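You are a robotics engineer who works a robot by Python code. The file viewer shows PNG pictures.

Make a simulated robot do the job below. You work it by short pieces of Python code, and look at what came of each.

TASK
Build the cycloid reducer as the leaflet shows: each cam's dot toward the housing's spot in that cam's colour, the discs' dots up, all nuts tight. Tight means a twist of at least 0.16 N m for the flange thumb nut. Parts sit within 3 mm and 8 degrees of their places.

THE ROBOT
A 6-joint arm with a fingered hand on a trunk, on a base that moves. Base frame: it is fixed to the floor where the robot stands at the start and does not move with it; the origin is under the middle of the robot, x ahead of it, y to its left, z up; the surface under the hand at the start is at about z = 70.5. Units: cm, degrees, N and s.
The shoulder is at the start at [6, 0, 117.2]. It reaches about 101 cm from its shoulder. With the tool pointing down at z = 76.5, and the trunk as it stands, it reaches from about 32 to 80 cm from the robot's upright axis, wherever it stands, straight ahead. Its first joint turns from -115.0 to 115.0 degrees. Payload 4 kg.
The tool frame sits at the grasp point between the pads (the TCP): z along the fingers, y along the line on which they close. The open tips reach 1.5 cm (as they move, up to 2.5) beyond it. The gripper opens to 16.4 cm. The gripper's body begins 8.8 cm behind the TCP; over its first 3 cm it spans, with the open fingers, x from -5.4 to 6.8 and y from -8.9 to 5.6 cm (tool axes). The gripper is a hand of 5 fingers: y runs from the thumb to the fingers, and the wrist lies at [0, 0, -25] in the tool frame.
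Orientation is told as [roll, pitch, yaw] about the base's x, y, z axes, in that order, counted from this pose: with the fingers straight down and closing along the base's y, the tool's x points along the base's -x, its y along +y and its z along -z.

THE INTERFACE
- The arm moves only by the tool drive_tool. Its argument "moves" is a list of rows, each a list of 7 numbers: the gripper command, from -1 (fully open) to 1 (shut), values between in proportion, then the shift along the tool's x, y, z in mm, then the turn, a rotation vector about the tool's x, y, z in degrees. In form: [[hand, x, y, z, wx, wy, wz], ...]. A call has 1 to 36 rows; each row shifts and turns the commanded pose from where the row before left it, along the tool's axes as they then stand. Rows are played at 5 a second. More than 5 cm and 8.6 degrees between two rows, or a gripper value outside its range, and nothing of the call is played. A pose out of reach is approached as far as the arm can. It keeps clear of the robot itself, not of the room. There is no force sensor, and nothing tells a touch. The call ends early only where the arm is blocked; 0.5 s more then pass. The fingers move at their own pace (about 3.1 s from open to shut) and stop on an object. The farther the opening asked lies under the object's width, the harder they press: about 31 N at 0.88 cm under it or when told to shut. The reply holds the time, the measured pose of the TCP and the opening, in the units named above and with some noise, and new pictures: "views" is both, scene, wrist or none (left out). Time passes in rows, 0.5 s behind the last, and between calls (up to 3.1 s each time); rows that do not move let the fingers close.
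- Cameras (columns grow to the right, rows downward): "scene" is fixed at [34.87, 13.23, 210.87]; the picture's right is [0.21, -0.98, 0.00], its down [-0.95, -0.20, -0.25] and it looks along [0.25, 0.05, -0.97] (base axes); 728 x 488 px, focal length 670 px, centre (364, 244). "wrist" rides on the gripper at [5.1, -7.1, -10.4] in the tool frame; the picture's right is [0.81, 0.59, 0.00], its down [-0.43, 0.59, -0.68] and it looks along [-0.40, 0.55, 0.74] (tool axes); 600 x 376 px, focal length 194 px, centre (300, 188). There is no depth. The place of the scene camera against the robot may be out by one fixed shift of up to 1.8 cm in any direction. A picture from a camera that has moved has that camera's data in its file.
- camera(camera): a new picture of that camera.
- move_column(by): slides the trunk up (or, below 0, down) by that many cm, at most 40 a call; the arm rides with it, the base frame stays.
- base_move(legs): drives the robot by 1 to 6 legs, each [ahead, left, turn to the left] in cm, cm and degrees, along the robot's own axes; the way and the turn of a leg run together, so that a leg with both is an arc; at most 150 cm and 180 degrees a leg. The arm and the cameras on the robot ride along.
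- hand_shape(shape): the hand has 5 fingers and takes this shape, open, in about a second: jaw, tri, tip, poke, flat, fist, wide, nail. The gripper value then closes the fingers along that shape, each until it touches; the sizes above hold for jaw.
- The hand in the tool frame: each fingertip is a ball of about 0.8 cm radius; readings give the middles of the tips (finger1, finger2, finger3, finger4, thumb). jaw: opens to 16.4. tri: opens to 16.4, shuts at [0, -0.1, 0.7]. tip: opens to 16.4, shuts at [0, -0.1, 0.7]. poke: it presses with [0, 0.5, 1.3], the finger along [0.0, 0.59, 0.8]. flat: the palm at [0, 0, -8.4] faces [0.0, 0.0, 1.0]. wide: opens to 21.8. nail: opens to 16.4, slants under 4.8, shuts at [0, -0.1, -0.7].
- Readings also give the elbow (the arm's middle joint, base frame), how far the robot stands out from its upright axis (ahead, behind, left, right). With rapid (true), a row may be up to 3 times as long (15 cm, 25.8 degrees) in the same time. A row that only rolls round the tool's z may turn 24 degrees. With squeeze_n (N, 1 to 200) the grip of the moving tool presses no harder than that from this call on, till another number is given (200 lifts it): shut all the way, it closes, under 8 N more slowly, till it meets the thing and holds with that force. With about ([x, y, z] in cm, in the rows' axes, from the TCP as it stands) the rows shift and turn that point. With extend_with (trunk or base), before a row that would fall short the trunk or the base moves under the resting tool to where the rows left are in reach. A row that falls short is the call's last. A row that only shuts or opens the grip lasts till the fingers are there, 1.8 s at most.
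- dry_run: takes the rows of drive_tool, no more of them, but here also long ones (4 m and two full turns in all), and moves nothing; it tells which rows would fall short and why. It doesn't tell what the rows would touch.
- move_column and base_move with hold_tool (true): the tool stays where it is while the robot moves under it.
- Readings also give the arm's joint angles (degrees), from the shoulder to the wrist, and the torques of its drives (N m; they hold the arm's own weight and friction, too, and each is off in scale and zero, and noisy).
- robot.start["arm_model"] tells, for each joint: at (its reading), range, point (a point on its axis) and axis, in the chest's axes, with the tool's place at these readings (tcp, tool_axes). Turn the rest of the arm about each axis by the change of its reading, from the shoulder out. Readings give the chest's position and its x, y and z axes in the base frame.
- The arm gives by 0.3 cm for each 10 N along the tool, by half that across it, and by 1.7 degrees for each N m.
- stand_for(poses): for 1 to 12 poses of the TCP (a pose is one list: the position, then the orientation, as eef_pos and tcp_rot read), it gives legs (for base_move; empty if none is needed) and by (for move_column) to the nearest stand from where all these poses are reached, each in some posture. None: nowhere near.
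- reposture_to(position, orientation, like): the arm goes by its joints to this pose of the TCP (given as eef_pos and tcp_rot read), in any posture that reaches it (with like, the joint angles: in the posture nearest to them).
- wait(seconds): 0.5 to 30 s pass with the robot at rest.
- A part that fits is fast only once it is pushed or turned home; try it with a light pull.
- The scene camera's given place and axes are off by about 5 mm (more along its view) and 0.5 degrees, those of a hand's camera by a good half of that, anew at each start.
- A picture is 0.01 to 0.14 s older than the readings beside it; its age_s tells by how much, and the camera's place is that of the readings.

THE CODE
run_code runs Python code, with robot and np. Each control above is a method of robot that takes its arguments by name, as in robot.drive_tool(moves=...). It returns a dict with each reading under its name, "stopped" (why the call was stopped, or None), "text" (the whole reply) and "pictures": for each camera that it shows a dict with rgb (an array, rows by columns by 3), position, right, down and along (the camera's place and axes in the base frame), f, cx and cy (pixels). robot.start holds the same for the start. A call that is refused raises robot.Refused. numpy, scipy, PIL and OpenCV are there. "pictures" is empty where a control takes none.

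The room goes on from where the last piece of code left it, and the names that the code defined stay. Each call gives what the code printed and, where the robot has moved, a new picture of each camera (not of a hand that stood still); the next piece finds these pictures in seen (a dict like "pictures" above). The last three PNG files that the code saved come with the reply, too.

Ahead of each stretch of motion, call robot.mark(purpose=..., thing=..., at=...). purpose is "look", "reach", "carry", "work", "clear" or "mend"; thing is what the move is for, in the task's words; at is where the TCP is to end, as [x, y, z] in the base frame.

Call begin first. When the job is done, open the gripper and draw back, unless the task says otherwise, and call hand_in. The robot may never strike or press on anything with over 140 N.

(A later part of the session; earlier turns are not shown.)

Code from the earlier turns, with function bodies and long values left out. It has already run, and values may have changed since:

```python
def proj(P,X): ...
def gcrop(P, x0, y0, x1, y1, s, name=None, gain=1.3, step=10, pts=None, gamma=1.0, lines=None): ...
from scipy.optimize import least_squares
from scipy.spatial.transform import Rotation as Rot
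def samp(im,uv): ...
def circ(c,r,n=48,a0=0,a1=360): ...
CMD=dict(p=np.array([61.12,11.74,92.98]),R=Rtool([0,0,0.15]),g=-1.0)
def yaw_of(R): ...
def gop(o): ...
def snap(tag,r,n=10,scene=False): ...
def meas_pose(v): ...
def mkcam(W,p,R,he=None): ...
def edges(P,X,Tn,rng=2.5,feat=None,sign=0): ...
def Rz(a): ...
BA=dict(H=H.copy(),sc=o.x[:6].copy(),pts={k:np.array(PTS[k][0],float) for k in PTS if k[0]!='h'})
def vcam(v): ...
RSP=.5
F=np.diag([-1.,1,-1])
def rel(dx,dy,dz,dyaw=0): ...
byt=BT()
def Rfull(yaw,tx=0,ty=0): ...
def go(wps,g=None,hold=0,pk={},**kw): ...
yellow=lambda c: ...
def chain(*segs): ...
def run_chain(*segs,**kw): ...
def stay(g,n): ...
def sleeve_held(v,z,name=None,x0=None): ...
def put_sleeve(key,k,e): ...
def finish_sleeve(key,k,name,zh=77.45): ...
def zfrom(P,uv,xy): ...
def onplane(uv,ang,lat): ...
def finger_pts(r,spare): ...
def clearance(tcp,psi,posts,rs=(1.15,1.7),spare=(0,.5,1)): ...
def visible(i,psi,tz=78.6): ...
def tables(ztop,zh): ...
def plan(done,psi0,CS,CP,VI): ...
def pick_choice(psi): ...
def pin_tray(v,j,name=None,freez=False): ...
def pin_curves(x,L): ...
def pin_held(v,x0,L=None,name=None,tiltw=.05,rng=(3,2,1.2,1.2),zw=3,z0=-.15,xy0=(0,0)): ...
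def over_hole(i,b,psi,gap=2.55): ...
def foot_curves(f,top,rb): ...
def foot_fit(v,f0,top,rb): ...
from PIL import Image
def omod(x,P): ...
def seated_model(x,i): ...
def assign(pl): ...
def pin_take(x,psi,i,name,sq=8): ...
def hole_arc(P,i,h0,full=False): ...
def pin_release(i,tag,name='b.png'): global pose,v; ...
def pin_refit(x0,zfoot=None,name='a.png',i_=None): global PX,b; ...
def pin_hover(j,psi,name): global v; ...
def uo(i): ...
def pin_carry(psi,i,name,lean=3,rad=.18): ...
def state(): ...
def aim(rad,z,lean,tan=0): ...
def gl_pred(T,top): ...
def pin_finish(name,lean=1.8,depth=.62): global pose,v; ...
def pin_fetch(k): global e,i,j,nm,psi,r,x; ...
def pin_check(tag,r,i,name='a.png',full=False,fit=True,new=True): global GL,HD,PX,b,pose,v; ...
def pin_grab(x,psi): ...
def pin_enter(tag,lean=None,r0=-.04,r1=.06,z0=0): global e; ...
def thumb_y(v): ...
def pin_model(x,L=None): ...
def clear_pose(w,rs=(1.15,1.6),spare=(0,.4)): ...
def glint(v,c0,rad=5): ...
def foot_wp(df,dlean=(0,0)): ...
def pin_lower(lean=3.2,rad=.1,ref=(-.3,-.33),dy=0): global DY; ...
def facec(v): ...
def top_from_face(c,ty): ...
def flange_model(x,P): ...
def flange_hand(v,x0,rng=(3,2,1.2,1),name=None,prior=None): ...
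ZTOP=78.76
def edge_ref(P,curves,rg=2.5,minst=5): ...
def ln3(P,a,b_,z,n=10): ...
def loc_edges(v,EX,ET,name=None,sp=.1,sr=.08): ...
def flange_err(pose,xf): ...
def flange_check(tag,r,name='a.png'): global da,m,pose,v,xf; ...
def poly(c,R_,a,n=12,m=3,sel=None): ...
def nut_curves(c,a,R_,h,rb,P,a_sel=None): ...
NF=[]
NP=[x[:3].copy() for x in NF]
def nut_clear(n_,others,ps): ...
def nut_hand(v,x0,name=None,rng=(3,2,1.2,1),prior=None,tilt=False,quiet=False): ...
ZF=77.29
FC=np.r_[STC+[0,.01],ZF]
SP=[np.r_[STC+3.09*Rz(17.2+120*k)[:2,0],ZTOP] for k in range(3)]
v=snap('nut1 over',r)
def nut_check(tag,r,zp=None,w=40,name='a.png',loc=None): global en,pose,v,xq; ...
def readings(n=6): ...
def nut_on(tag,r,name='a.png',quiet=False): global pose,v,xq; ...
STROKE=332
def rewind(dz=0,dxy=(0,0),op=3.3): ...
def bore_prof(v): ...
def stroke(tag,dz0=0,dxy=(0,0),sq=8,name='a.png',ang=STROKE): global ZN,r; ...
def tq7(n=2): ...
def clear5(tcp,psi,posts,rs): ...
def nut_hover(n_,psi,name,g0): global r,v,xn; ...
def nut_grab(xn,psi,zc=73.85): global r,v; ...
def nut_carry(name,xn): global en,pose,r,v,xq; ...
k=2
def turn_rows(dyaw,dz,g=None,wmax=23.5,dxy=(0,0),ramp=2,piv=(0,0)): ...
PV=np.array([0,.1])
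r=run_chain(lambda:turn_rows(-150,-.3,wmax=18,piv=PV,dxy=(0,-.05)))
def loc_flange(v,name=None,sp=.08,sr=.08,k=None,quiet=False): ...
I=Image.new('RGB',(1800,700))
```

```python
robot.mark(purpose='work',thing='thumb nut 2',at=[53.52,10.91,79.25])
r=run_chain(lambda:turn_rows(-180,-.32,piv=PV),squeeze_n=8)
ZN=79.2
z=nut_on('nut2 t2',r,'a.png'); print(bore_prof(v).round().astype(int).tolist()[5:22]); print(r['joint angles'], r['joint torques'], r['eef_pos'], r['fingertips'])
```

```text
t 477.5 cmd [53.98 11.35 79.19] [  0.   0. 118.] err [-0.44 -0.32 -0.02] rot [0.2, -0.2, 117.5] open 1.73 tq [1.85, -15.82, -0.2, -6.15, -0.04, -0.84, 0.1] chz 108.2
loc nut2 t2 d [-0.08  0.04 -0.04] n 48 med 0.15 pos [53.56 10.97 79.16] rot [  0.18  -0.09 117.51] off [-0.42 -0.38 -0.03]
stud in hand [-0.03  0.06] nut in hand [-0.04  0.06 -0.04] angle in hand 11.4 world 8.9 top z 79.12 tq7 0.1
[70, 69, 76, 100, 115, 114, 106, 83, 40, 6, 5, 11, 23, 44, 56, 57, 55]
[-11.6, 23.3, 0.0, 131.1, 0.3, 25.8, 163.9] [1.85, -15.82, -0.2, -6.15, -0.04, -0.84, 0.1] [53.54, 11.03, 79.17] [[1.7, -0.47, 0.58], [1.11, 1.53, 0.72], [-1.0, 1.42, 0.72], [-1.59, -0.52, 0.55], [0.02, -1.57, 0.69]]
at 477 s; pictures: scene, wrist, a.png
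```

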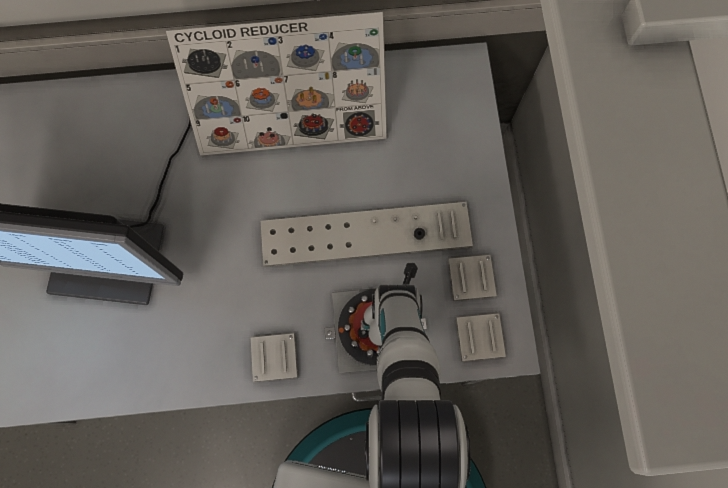

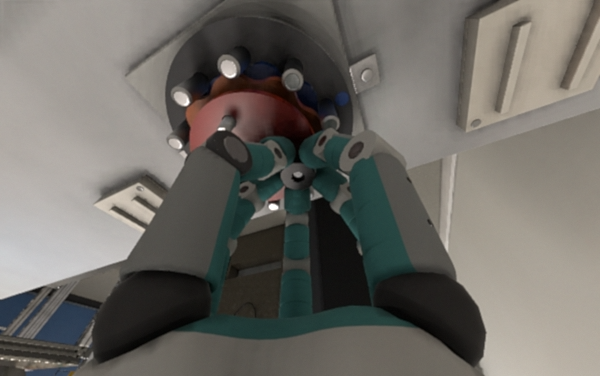

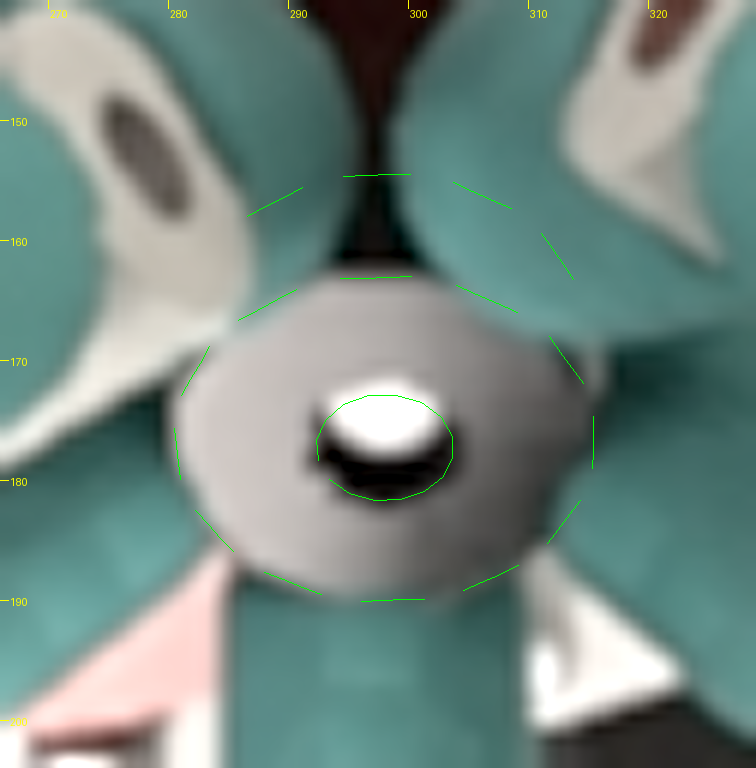

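```python
def stroke(tag,dz0=0,dxy=(0,0),sq=8,name='a.png',ang=STROKE,op=3.1):
    global r,ZN
    r=run_chain(*rewind(dz0,dxy,op),lambda:turn_rows(-ang,-.125*ang/360),squeeze_n=sq); ZN-=.125*ang/360
    z=nut_on(tag,r,name,quiet=True); print('expected',round(ZN,2),'bore',bore_prof(v).round().astype(int).tolist()[5:22]); print(r['fingertips'], r['joint torques']); return z
ZN=79.12
z=stroke('nut2 s1',dz0=.08,dxy=(53.82-CMD['p'][0],11.27-CMD['p'][1]))
```

```text
t 487.1 cmd [53.82 11.27 79.15] [  0.   0. 116.] err [-0.32 -0.44  0.11] rot [0.1, -0.1, 115.6] open 1.89 tq [1.98, -16.09, -0.34, -5.09, -0.19, -0.04, 0.1] chz 108.19
stud in hand [0.07 0.01] nut in hand [ 0.08  0.01 -0.16] angle in hand 19.9 world 15.5 top z 79.02 tq7 0.1
expected 79.0 bore [64, 93, 157, 190, 185, 182, 186, 168, 97, 20, 0, 15, 36, 45, 47, 47, 48]
[[1.65, -0.49, 0.6], [0.99, 1.4, 0.7], [-1.03, 1.44, 0.65], [-1.69, -0.68, 0.81], [-0.04, -1.74, 0.71]] [1.98, -16.09, -0.34, -5.09, -0.19, -0.04, 0.1]
at 487 s; pictures: scene, wrist, a.png
```

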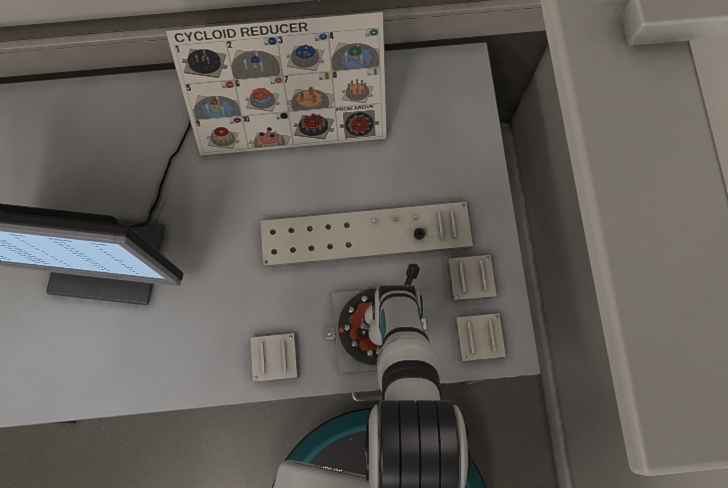

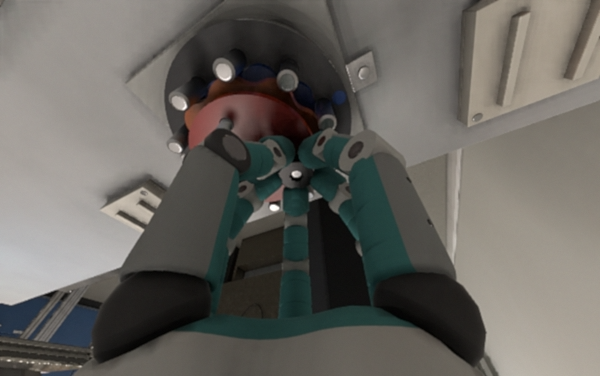

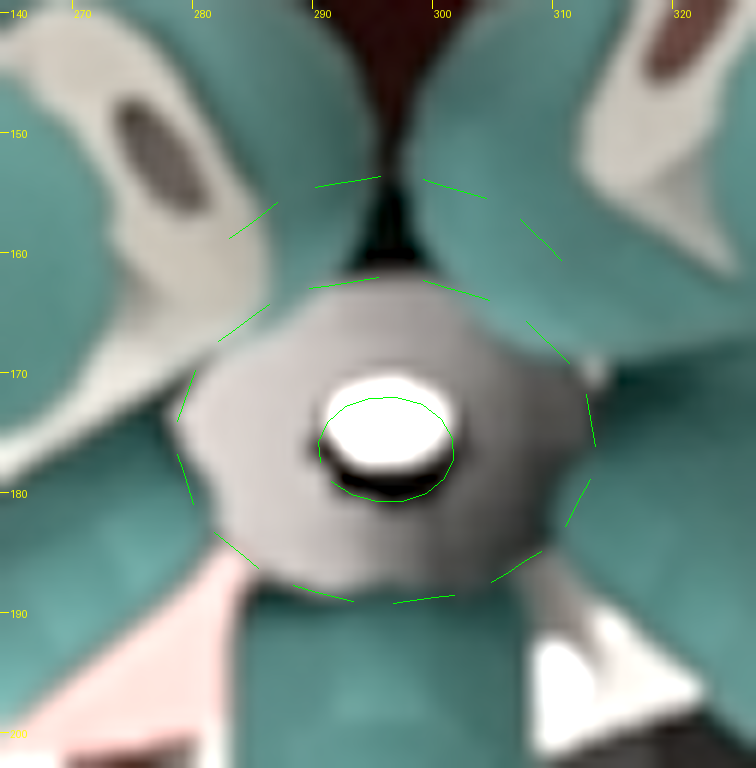

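```python
z=stroke('nut2 s2',dz0=.05,name='a.png')
if r['joint torques'][6]<.17 and z>78.84:
    z=stroke('nut2 s3',dz0=0,name='b.png')
```

```text
t 497.1 cmd [53.82 11.27 79.09] [  0.   0. 116.] err [-0.14 -0.32 -0.06] rot [0.4, -0.1, 115.5] open 2.04 tq [2.18, -16.31, 0.13, -4.85, -0.29, 0.1, 0.05] chz 108.19
stud in hand [0.06 0.05] nut in hand [ 0.06  0.05 -0.15] angle in hand 19.1 world 14.6 top z 78.89 tq7 0.05
expected 78.89 bore [67, 66, 97, 158, 187, 186, 184, 186, 174, 131, 64, 18, 30, 47, 52, 52, 52]
[[1.58, -0.55, 0.65], [1.18, 1.49, 0.67], [-1.06, 1.54, 0.5], [-1.63, -0.64, 0.63], [0.03, -1.66, 0.59]] [2.18, -16.31, 0.13, -4.85, -0.29, 0.1, 0.05]
t 507.4 cmd [53.82 11.27 78.97] [  0.   0. 116.] err [-0.36 -0.4  -0.21] rot [0.6, 0.0, 115.8] open 2.23 tq [2.34, -17.94, 0.09, -7.22, -0.12, -0.77, 0.1] chz 108.19
stud in hand [ 0.06 -0.02] nut in hand [ 0.06 -0.01 -0.01] angle in hand 27.0 world 22.8 top z 78.81 tq7 0.1
expected 78.77 bore [70, 71, 64, 72, 150, 219, 230, 221, 222, 228, 211, 129, 43, 39, 52, 53, 51]
[[1.62, -0.49, 0.67], [1.07, 1.36, 0.63], [-1.12, 1.49, 0.56], [-1.66, -0.62, 0.65], [-0.02, -1.86, 0.59]] [2.34, -17.94, 0.09, -7.22, -0.12, -0.77, 0.1]
at 507 s; pictures: scene, wrist, a.png, b.png
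```

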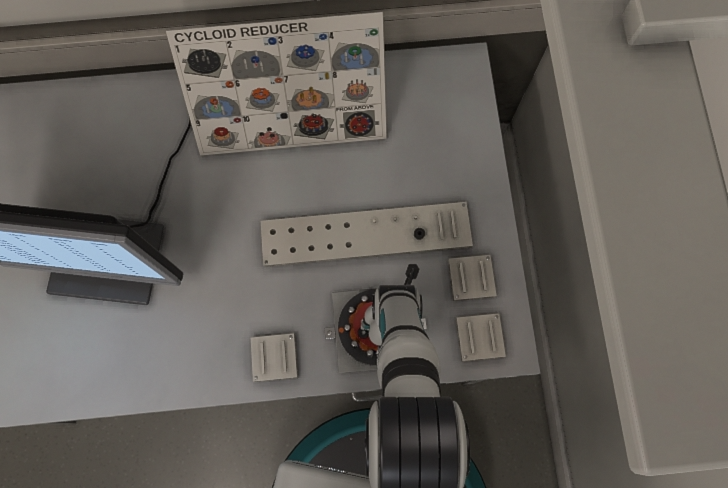

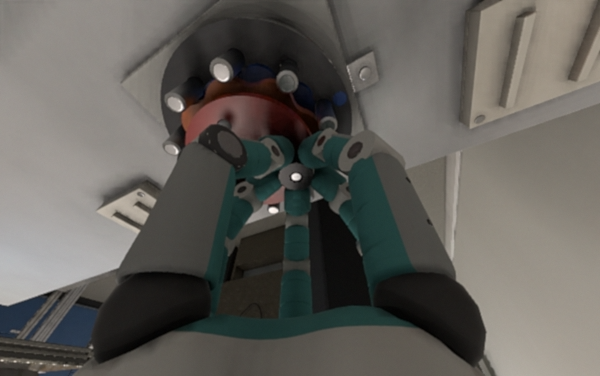

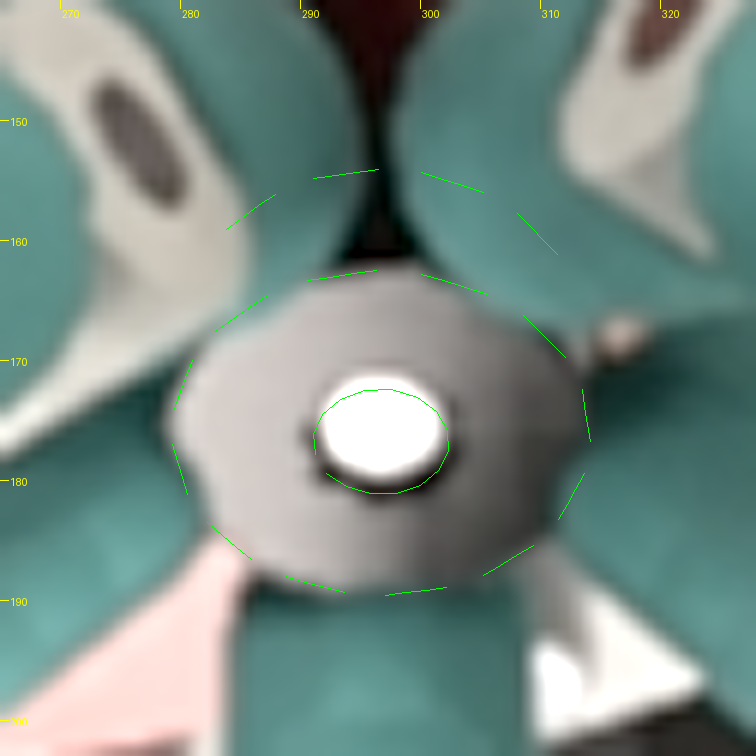

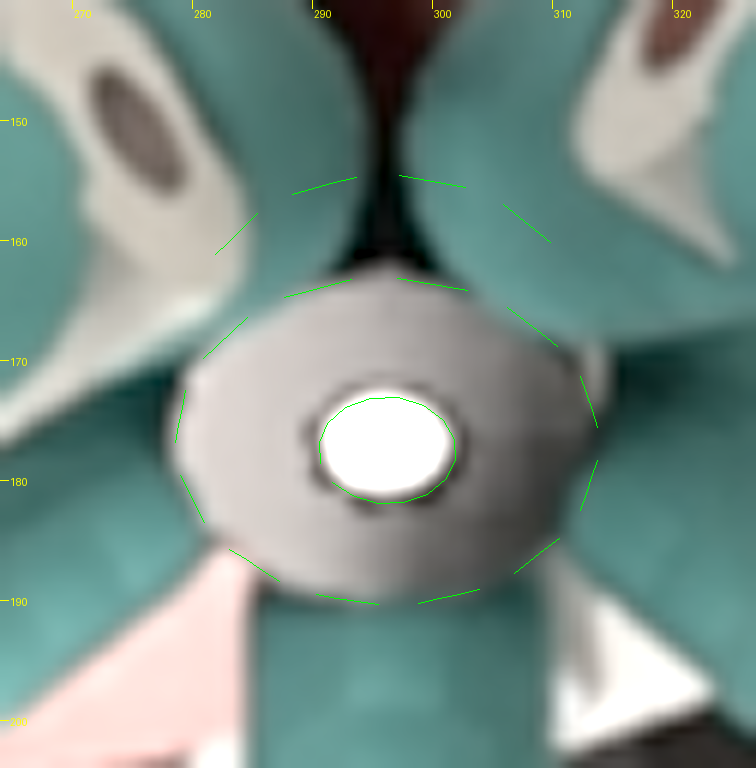

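```python
ZN=78.79
r=run_chain(*rewind(.05,(0,0),3.1),lambda:turn_rows(-170,-.06),squeeze_n=8); ZN-=.06
z=nut_on('nut2 s4a',r,'a.png',quiet=True); print(r['fingertips'], r['joint torques'])
```

```text
t 515.3 cmd [53.82 11.27 78.96] [  0.   0. -82.] err [-0.35 -0.28 -0.17] rot [0.0, -0.2, -82.4] open 2.28 tq [2.72, -16.79, -0.04, -5.4, -0.08, -0.32, 0.0] chz 108.19
stud in hand [ 0.   -0.02] nut in hand [ 0.   -0.02 -0.17] angle in hand 15.2 world 22.8 top z 78.61 tq7 0.0
[[1.71, -0.54, 0.56], [1.06, 1.39, 0.63], [-1.12, 1.49, 0.56], [-1.66, -0.62, 0.65], [-0.02, -1.86, 0.59]] [2.72, -16.79, -0.04, -5.4, -0.08, -0.32, 0.0]
at 515 s; pictures: scene, wrist, a.png
```

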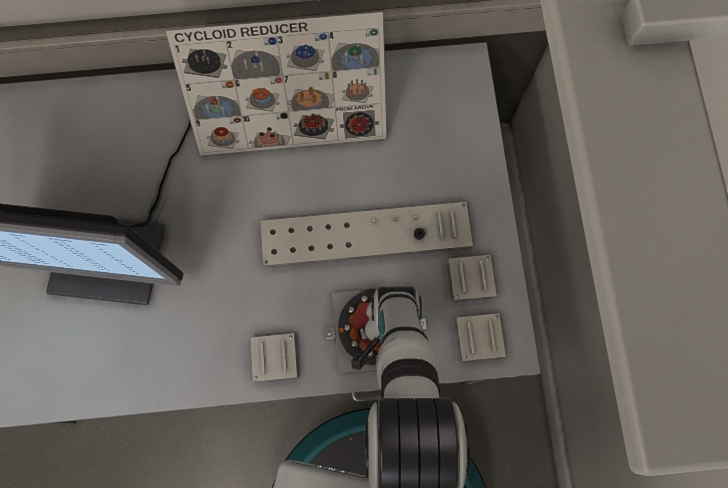

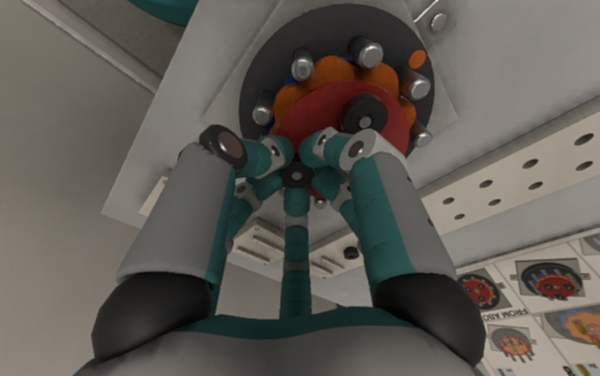

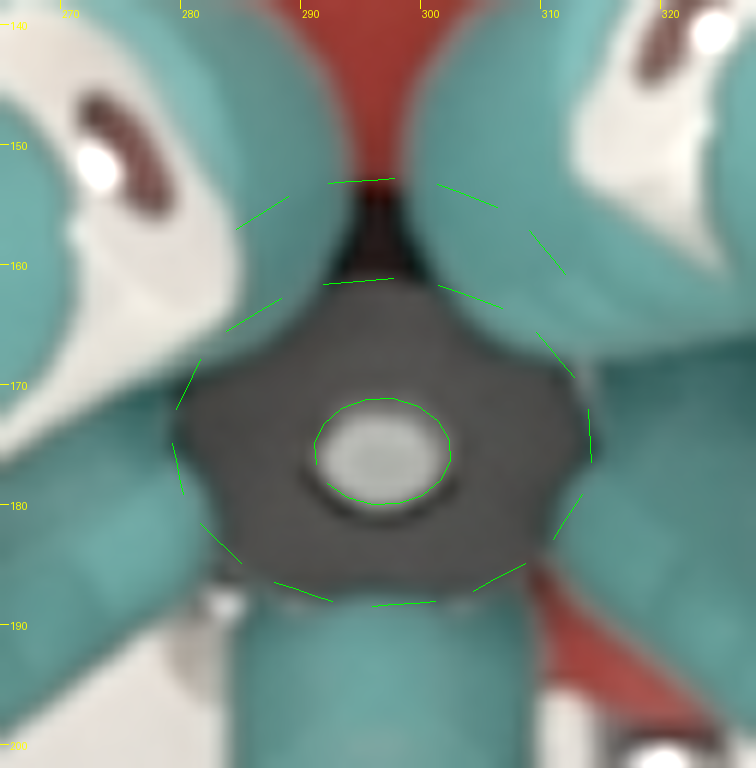

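```python
for i in range(3):
    r=run_chain(lambda:turn_rows(-54,-.015,ramp=1),squeeze_n=8); ZN-=.019
    print(r['fingertips'])
    if r['joint torques'][6]>.17: break
z=nut_on('nut2 s4b',r,'a.png',quiet=True)
```

```text
t 516.5 cmd [53.82 11.27 78.95] [   0.    0. -136.] err [-0.3  -0.26 -0.18] rot [0.0, -0.4, -136.2] open 2.28 tq [2.33, -17.31, -0.21, -4.72, -0.37, -0.31, 0.09] chz 108.19
[[1.72, -0.52, 0.59], [1.02, 1.4, 0.61], [-1.18, 1.37, 0.62], [-1.66, -0.62, 0.65], [-0.02, -1.86, 0.59]]
t 517.8 cmd [53.82 11.27 78.93] [  0.   0. 170.] err [-0.37 -0.42 -0.11] rot [0.1, -0.3, 169.6] open 2.25 tq [1.8, -17.05, -0.35, -4.56, -0.19, -0.12, 0.06] chz 108.19
[[1.72, -0.52, 0.59], [1.02, 1.4, 0.61], [-1.07, 1.46, 0.63], [-1.66, -0.62, 0.65], [-0.02, -1.86, 0.59]]
t 519.1 cmd [53.82 11.27 78.92] [  0.   0. 116.] err [-0.36 -0.46 -0.14] rot [0.3, 0.0, 115.7] open 2.32 tq [1.88, -16.46, -0.11, -5.76, -0.14, -0.13, 0.13] chz 108.19
[[1.6, -0.49, 0.42], [1.02, 1.4, 0.61], [-1.07, 1.46, 0.63], [-1.66, -0.62, 0.65], [-0.03, -1.81, 0.4]]
stud in hand [ 0.09 -0.01] nut in hand [ 0.09 -0.01 -0.08] angle in hand 25.9 world 21.5 top z 78.68 tq7 0.13
at 519 s; pictures: scene, wrist, a.png
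```

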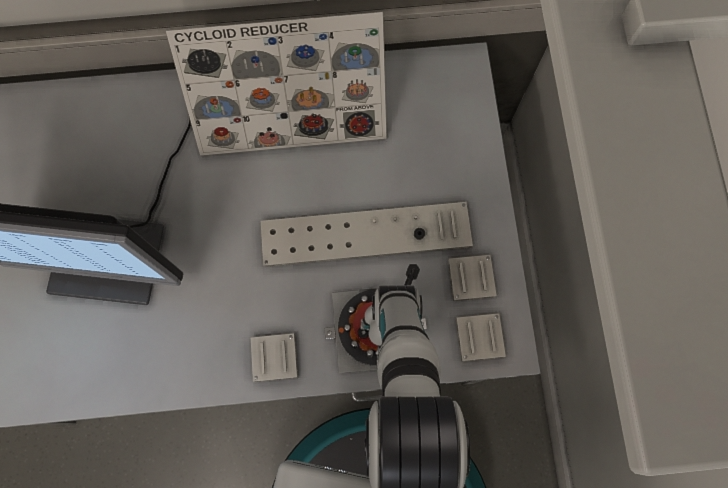

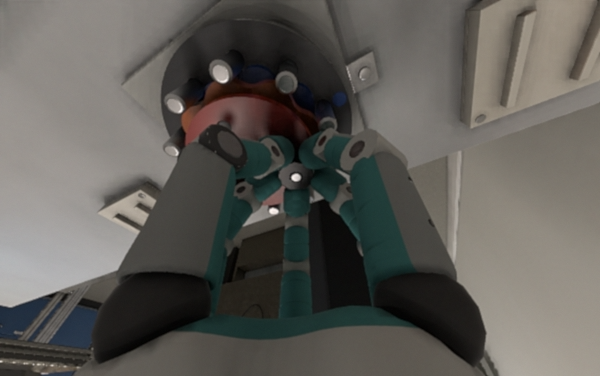

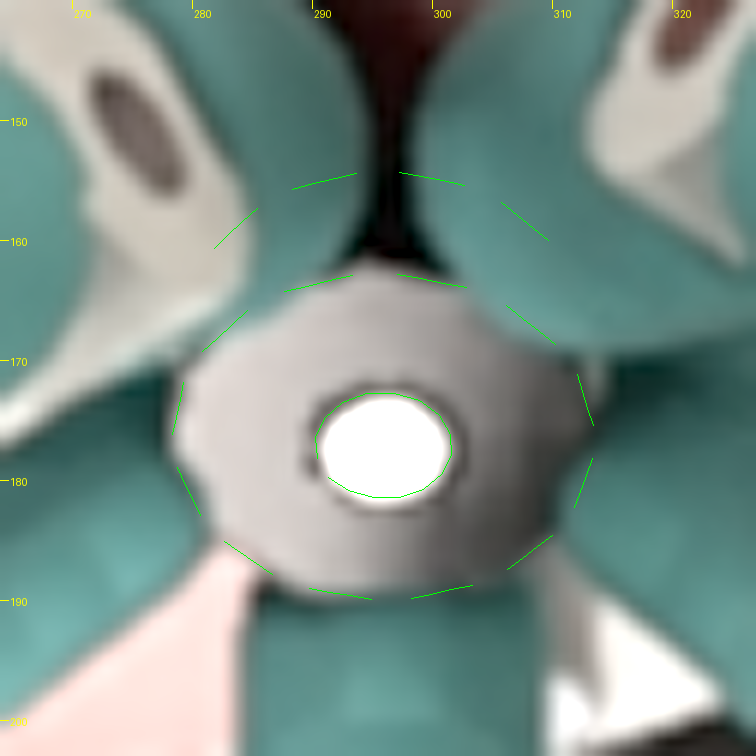

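```python
def rewind_to(y,dz=0,dxy=(0,0),op=3.1):
    return [lambda:([(CMD['p'],CMD['R'],gop(op))],np.r_[CMD['yaw'],CMD['t']]),lambda:turn_rows(y-CMD['yaw'],dz,dxy=dxy),lambda:stay(CMD['g'],1),lambda:stay(1.0,1)]
r=run_chain(*rewind_to(0,-.05,(0,.02)),lambda:turn_rows(-30,-.005,ramp=1),squeeze_n=8)
print(r['fingertips'])
for i in range(6):
    if r['joint torques'][6]>.17: break
    r=run_chain(lambda:turn_rows(-30,-.005,ramp=1),squeeze_n=8)
    print(r['fingertips'])
ZN=78.67
z=nut_on('nut2 s5',r,'a.png',quiet=True)
```

```text
t 525.0 cmd [53.82 11.29 78.86] [  0.   0. -30.] err [-0.42 -0.48 -0.09] rot [-0.1, 0.1, -30.3] open 1.8 tq [0.35, -17.19, 0.02, -5.28, 0.38, -0.15, 0.19] chz 108.2
[[1.57, -0.56, 0.65], [1.12, 1.39, 0.63], [-1.03, 1.44, 0.57], [-1.66, -0.33, 0.62], [-0.03, -1.77, 0.74]]
stud in hand [-0.03  0.06] nut in hand [-0.03  0.07 -0.16] angle in hand 27.2 world 26.9 top z 78.67 tq7 0.19
at 525 s; pictures: scene, wrist, a.png
```

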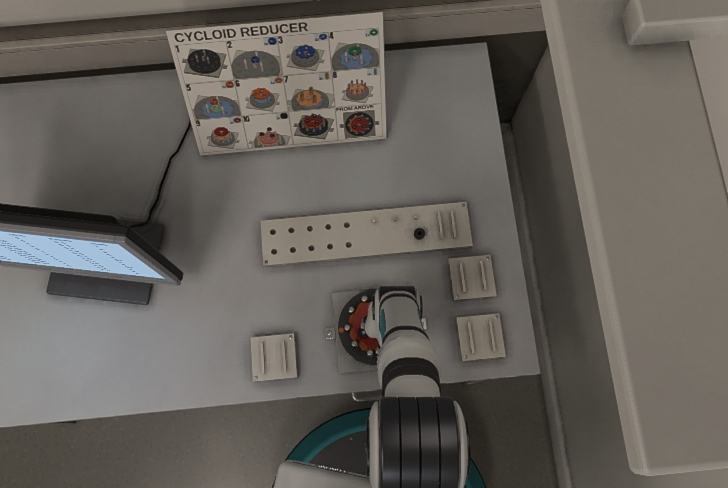

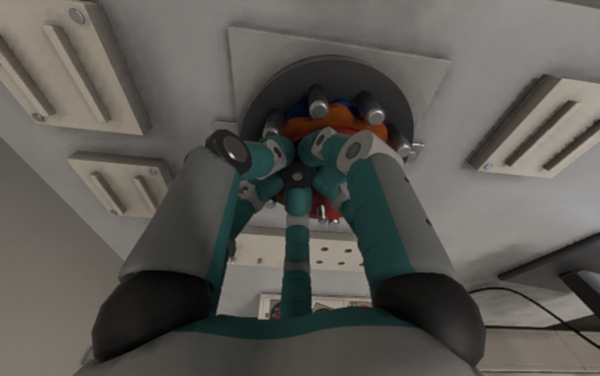

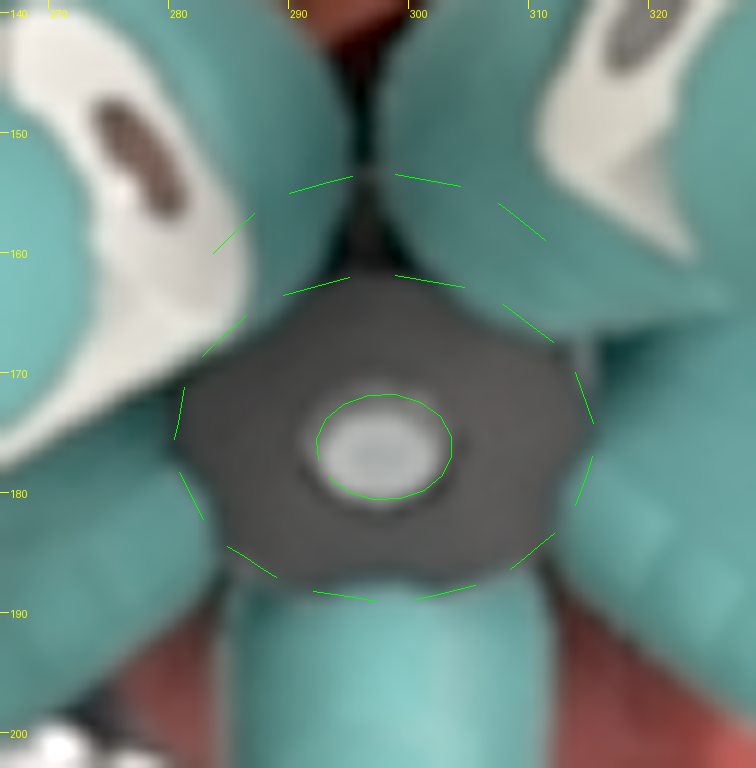

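```python
r=run_chain(lambda:stay(1.0,1),lambda:turn_rows(-8,0,ramp=0),squeeze_n=22)
print(r['fingertips'], tq7(1))
z=nut_on('nut2 s6',r,'a.png',quiet=True)
```

```text
t 525.9 cmd [53.82 11.29 78.86] [  0.   0. -38.] err [-0.29 -0.37 -0.13] rot [-0.5, 0.1, -38.3] open 1.84 tq [0.3, -18.16, 0.03, -6.64, 0.45, -0.49, 0.33] chz 108.19
[[1.65, -0.62, 0.68], [1.13, 1.19, 0.63], [-0.89, 1.45, 0.47], [-1.59, -0.41, 0.59], [0.0, -1.64, 0.64]] [0.3]
stud in hand [-0.06  0.05] nut in hand [-0.06  0.04 -0.08] angle in hand 1.0 world 22.7 top z 78.71 tq7 0.33
at 526 s; pictures: scene, wrist, a.png
```

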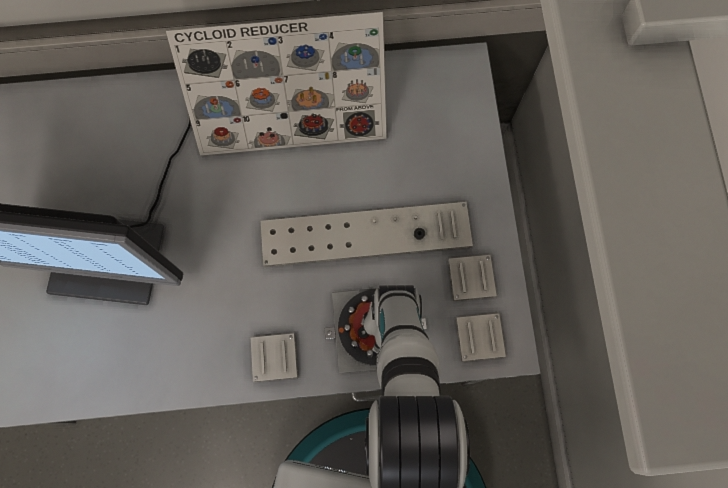

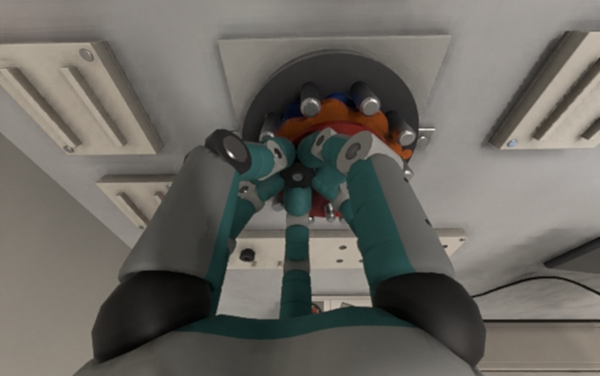

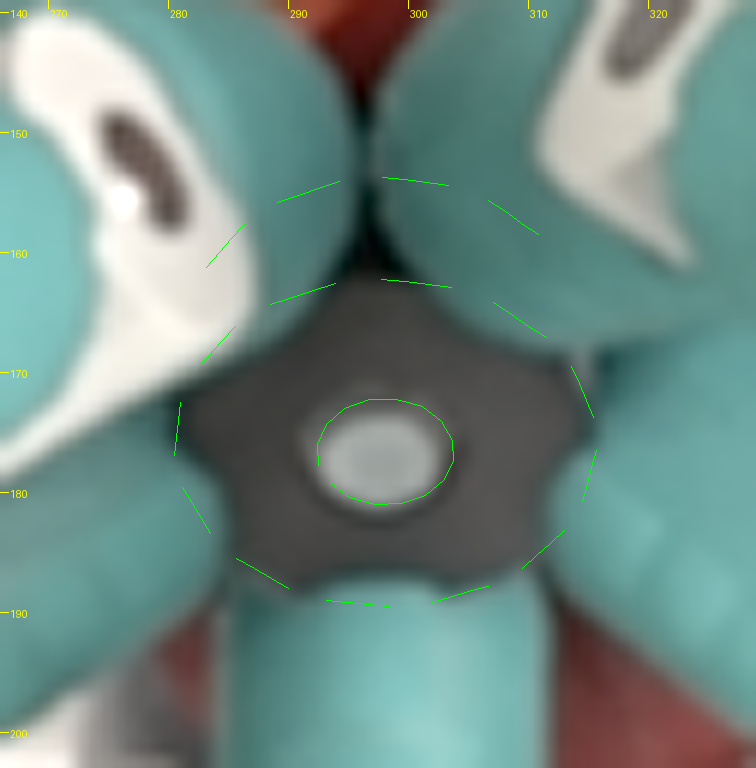

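```python
r=run_chain(lambda:turn_rows(-7,0,ramp=0),squeeze_n=26)
print(r['fingertips'], tq7(1))
z=nut_on('nut2 s7',r,'a.png',quiet=True)
```

```text
t 527.0 cmd [53.82 11.29 78.86] [  0.   0. -45.] err [-0.3  -0.36 -0.14] rot [-0.6, 0.0, -44.9] open 1.84 tq [0.68, -18.01, 0.1, -6.62, 0.72, -0.42, 0.28] chz 108.19
[[1.65, -0.62, 0.68], [1.13, 1.19, 0.63], [-0.89, 1.45, 0.47], [-1.58, -0.45, 0.6], [0.0, -1.64, 0.64]] [0.38]
stud in hand [-0.1   0.06] nut in hand [-0.07  0.05 -0.07] angle in hand 27.8 world 12.8 top z 78.72 tq7 0.28
at 527 s; pictures: scene, wrist, a.png
```

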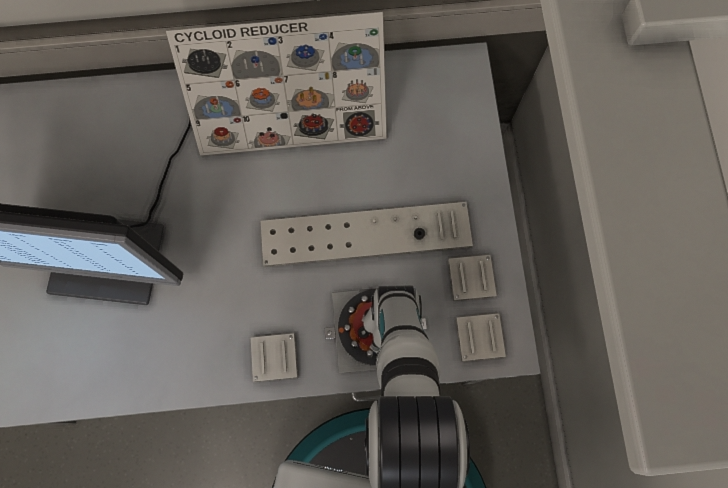

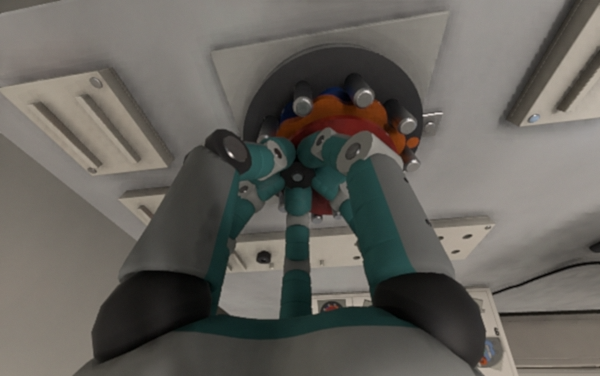

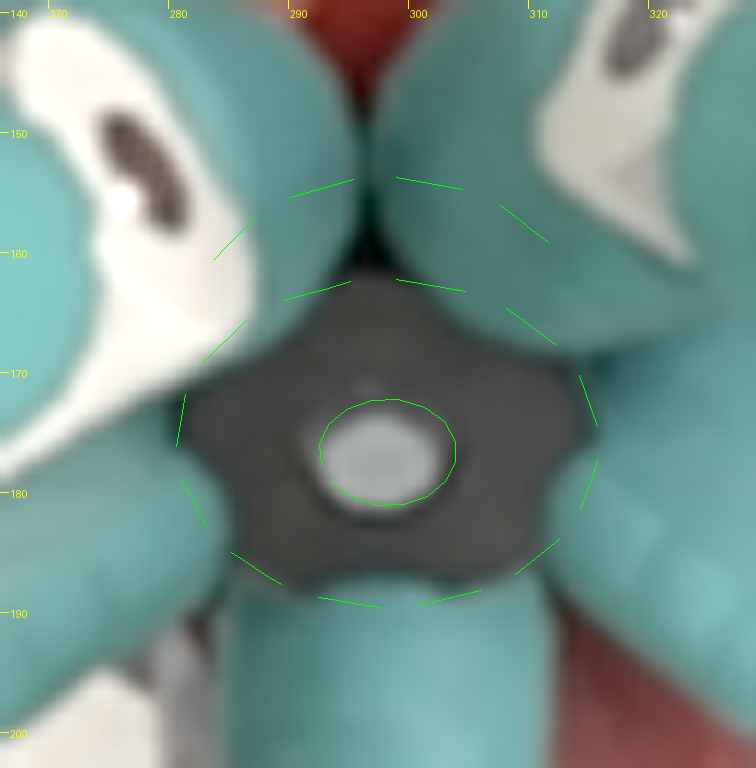

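```python
r=run_chain(lambda:turn_rows(-7,.06,ramp=0),squeeze_n=28)
print(r['fingertips'], tq7(1))
z=nut_on('nut2 s8',r,'a.png',quiet=True)
```

```text
t 528.5 cmd [53.82 11.29 78.92] [  0.   0. -52.] err [-0.31 -0.37 -0.17] rot [-0.2, -0.2, -51.5] open 1.84 tq [2.65, -21.49, 0.11, -7.86, 0.14, -0.47, 0.39] chz 108.18
[[1.65, -0.62, 0.68], [1.19, 1.43, 0.51], [-0.89, 1.45, 0.47], [-1.56, -0.62, 0.62], [0.0, -1.64, 0.64]] [0.39]
stud in hand [-0.08  0.04] nut in hand [-0.08  0.04 -0.08] angle in hand 27.2 world 5.7 top z 78.72 tq7 0.39
at 529 s; pictures: scene, wrist, a.png
```

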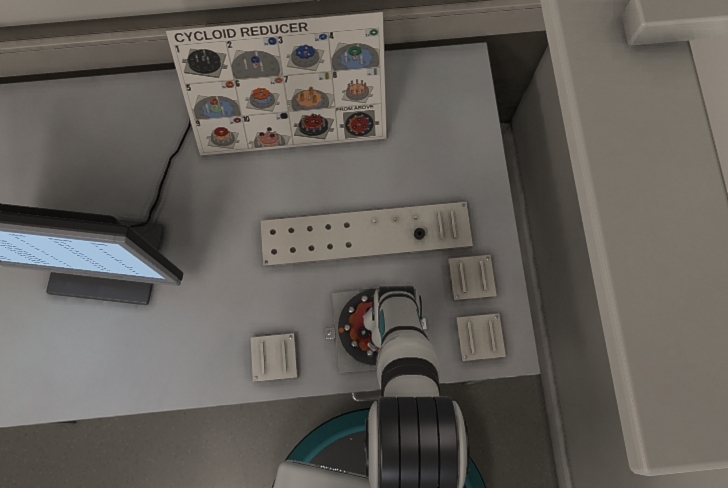

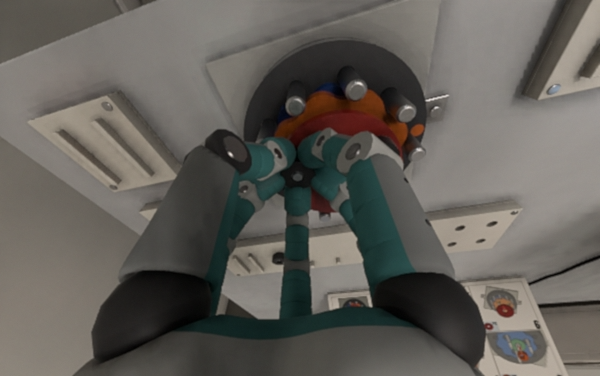

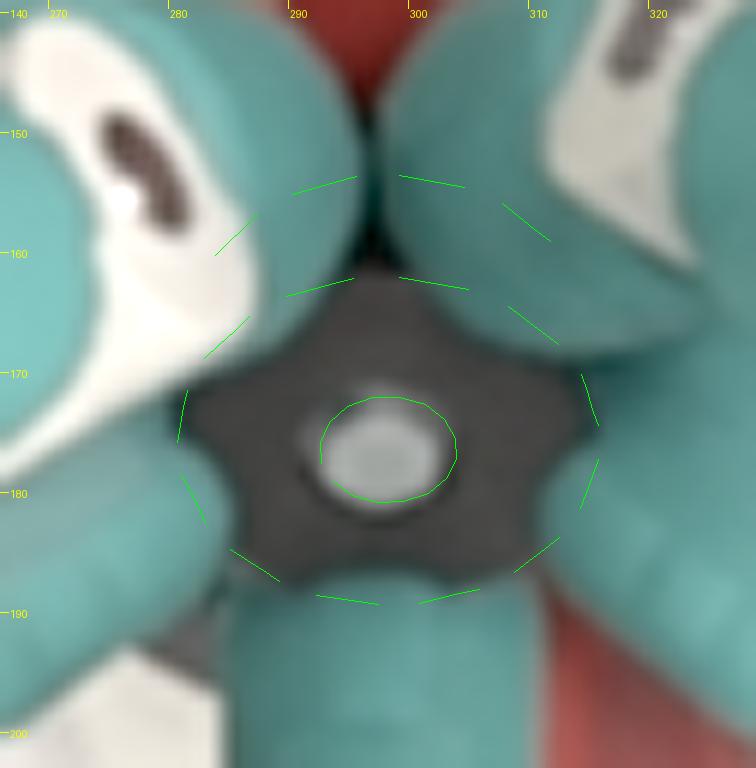

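```python
robot.mark(purpose='clear',thing='thumb nut 2',at=[53.52,10.91,80.5])
r=run_chain(lambda:stay(gop(3.2),1),squeeze_n=12)
v=snap('nut2 open',r); print(r['fingertips'],r['joint torques'])
psi=76; c=NP[2]-[-.37,-.33,0]
robot.mark(purpose='reach',thing='thumb nut 3',at=[NP[2][0],NP[2][1],73.9])
r=go([rel(0,0,81.6-CMD['p'][2]),(c[0],c[1],80.8,psi,0,0),(c[0],c[1],75.7,psi,0,0)],g=lambda p,t:gop(3.2 if t<.3 else 3.6),hold=2,pk=dict(v=2.2,w=8,blend=1.3))
v=snap('thumb nut 3 hover',r); p,R=meas_pose(v); x0=(R@F).T@(NP[2]-p); print(x0,r['fingertips'],r['joint angles'])
xn=nut_hand(v,np.r_[x0,(NF[2][3]-psi)%30],'a.png',prior=lambda x:[(x[2]-x0[2])*8])
```

```text
t 531.2 cmd [53.82 11.29 78.92] [  0.   0. -52.] err [-0.34 -0.36 -0.12] rot [-0.2, -0.4, -52.2] open 3.31 tq [2.31, -16.71, 0.14, -5.05, 0.06, 0.04, 0.03] chz 108.19
[[2.29, -0.73, 0.54], [1.45, 1.96, 0.77], [-1.38, 2.04, 0.65], [-2.34, -0.8, 0.68], [-0.05, -2.41, 0.62]] [2.31, -16.71, 0.14, -5.05, 0.06, 0.04, 0.03]
t 535.9 cmd [76.13  9.09 75.7 ] [ 0.  0. 76.] err [-0.25 -0.62 -0.15] rot [-0.1, 0.4, 75.7] open 3.61 tq [1.84, -26.33, -0.03, -6.82, -0.04, -0.16, 0.04] chz 108.16
[ 0.21  0.15 -1.96] [[2.47, -0.77, 0.71], [1.49, 2.15, 0.73], [-1.45, 2.15, 0.64], [-2.46, -0.79, 0.74], [0.0, -2.65, 0.68]] [-5.2, 50.2, 0.0, 86.9, -0.5, 42.7, -160.0]
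fit [0.188, 0.18, -1.969, 2.874] n 62 med 0.23 inl 0.85
at 536 s; pictures: scene, wrist, a.png
```

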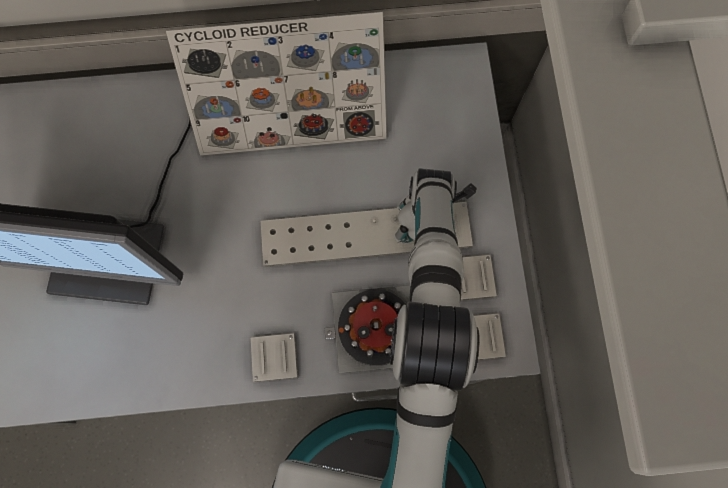

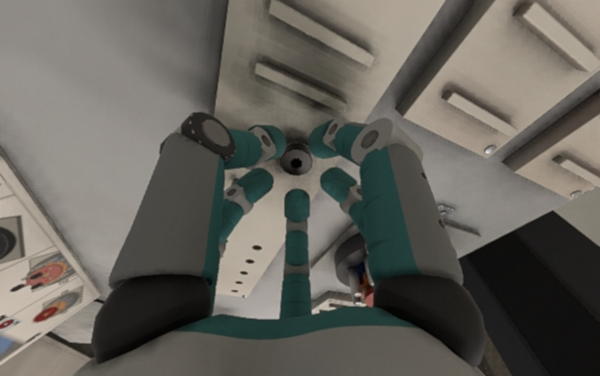

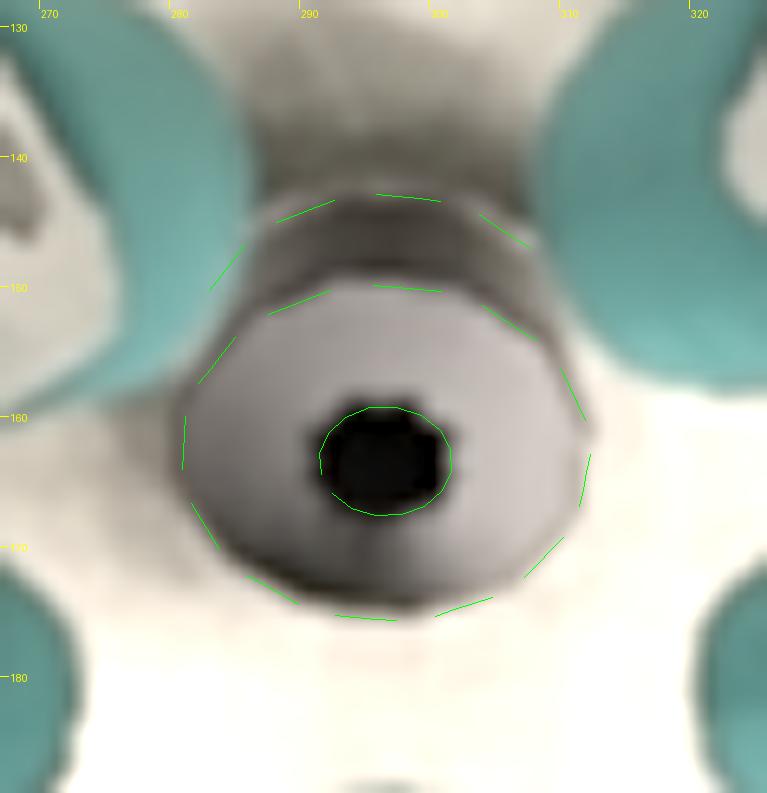

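```python
xn=nut_grab(xn,psi,zc=73.92); print(xn)
```

```text
t 539.7 cmd [76.    9.31 76.12] [ 0.  0. 76.] err [-0.33 -0.62 -0.23] rot [-0.2, 0.4, 75.7] open 1.91 tq [1.95, -26.26, 0.0, -7.19, 0.04, -0.05, 0.0] chz 108.16
[[1.59, -0.58, 0.69], [1.0, 1.35, 0.66], [-1.02, 1.4, 0.57], [-1.71, -0.47, 0.62], [-0.07, -1.81, 0.77]]
fit [0.099, 0.01, -0.259, 4.107, 0.152, -0.008] n 58 med 0.22 inl 0.81
[ 0.1   0.01 -0.26  4.11  0.15 -0.01]
at 540 s; pictures: scene, wrist, a.png
```

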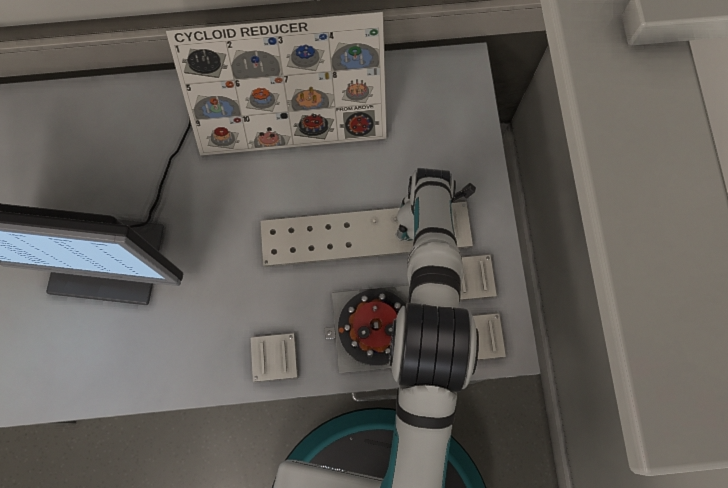

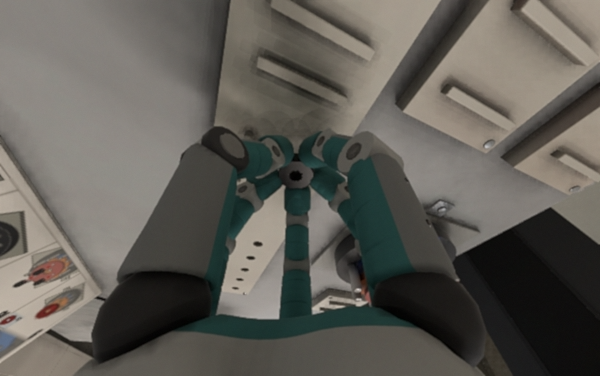

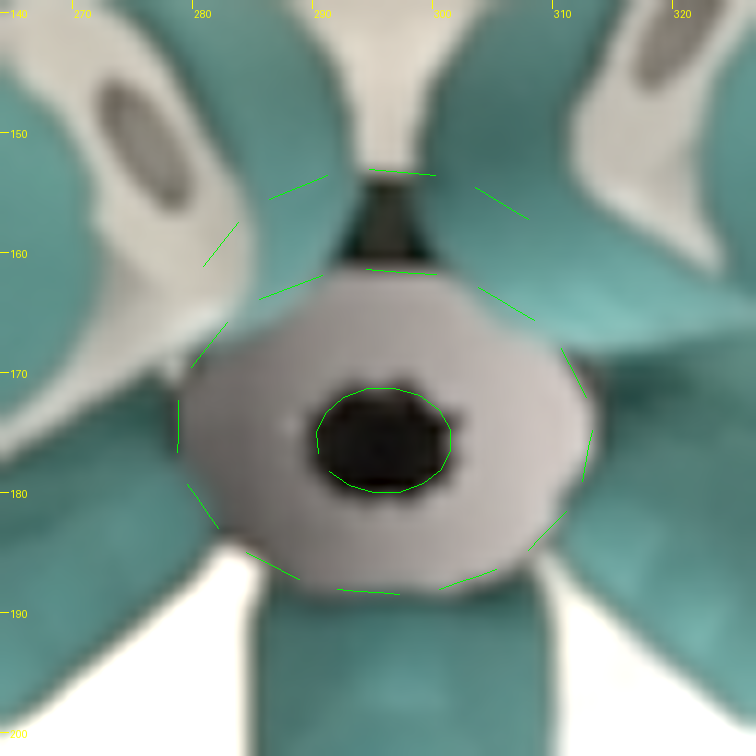

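```python
k=0
nut_carry('thumb nut 3',xn)
```

```text
t 543.0 cmd [57.48 15.07 80.6 ] [ 0.  0. 92.] err [-0.2  -0.5  -0.16] rot [0.1, 0.1, 91.6] open 1.95 tq [1.93, -17.62, -0.29, -6.01, 0.01, -0.06, 0.04] chz 108.19
[-15.5, 25.8, 0.0, 123.3, 0.0, 31.0, -166.0]
loc thumb nut 3 over d [-0.1   0.08 -0.04] n 40 med 0.15 pos [57.25 14.67 80.42] rot [ 0.14  0.1  91.65] off [-0.23 -0.39 -0.18]
fit [0.102, 0.0, -0.259, 5.435, 2.15, 2.096] n 52 med 0.22 inl 0.77
nut bottom - stud top [ 0.09 -0.06  0.02]
at 543 s; pictures: scene, wrist, b.png, a.png
```

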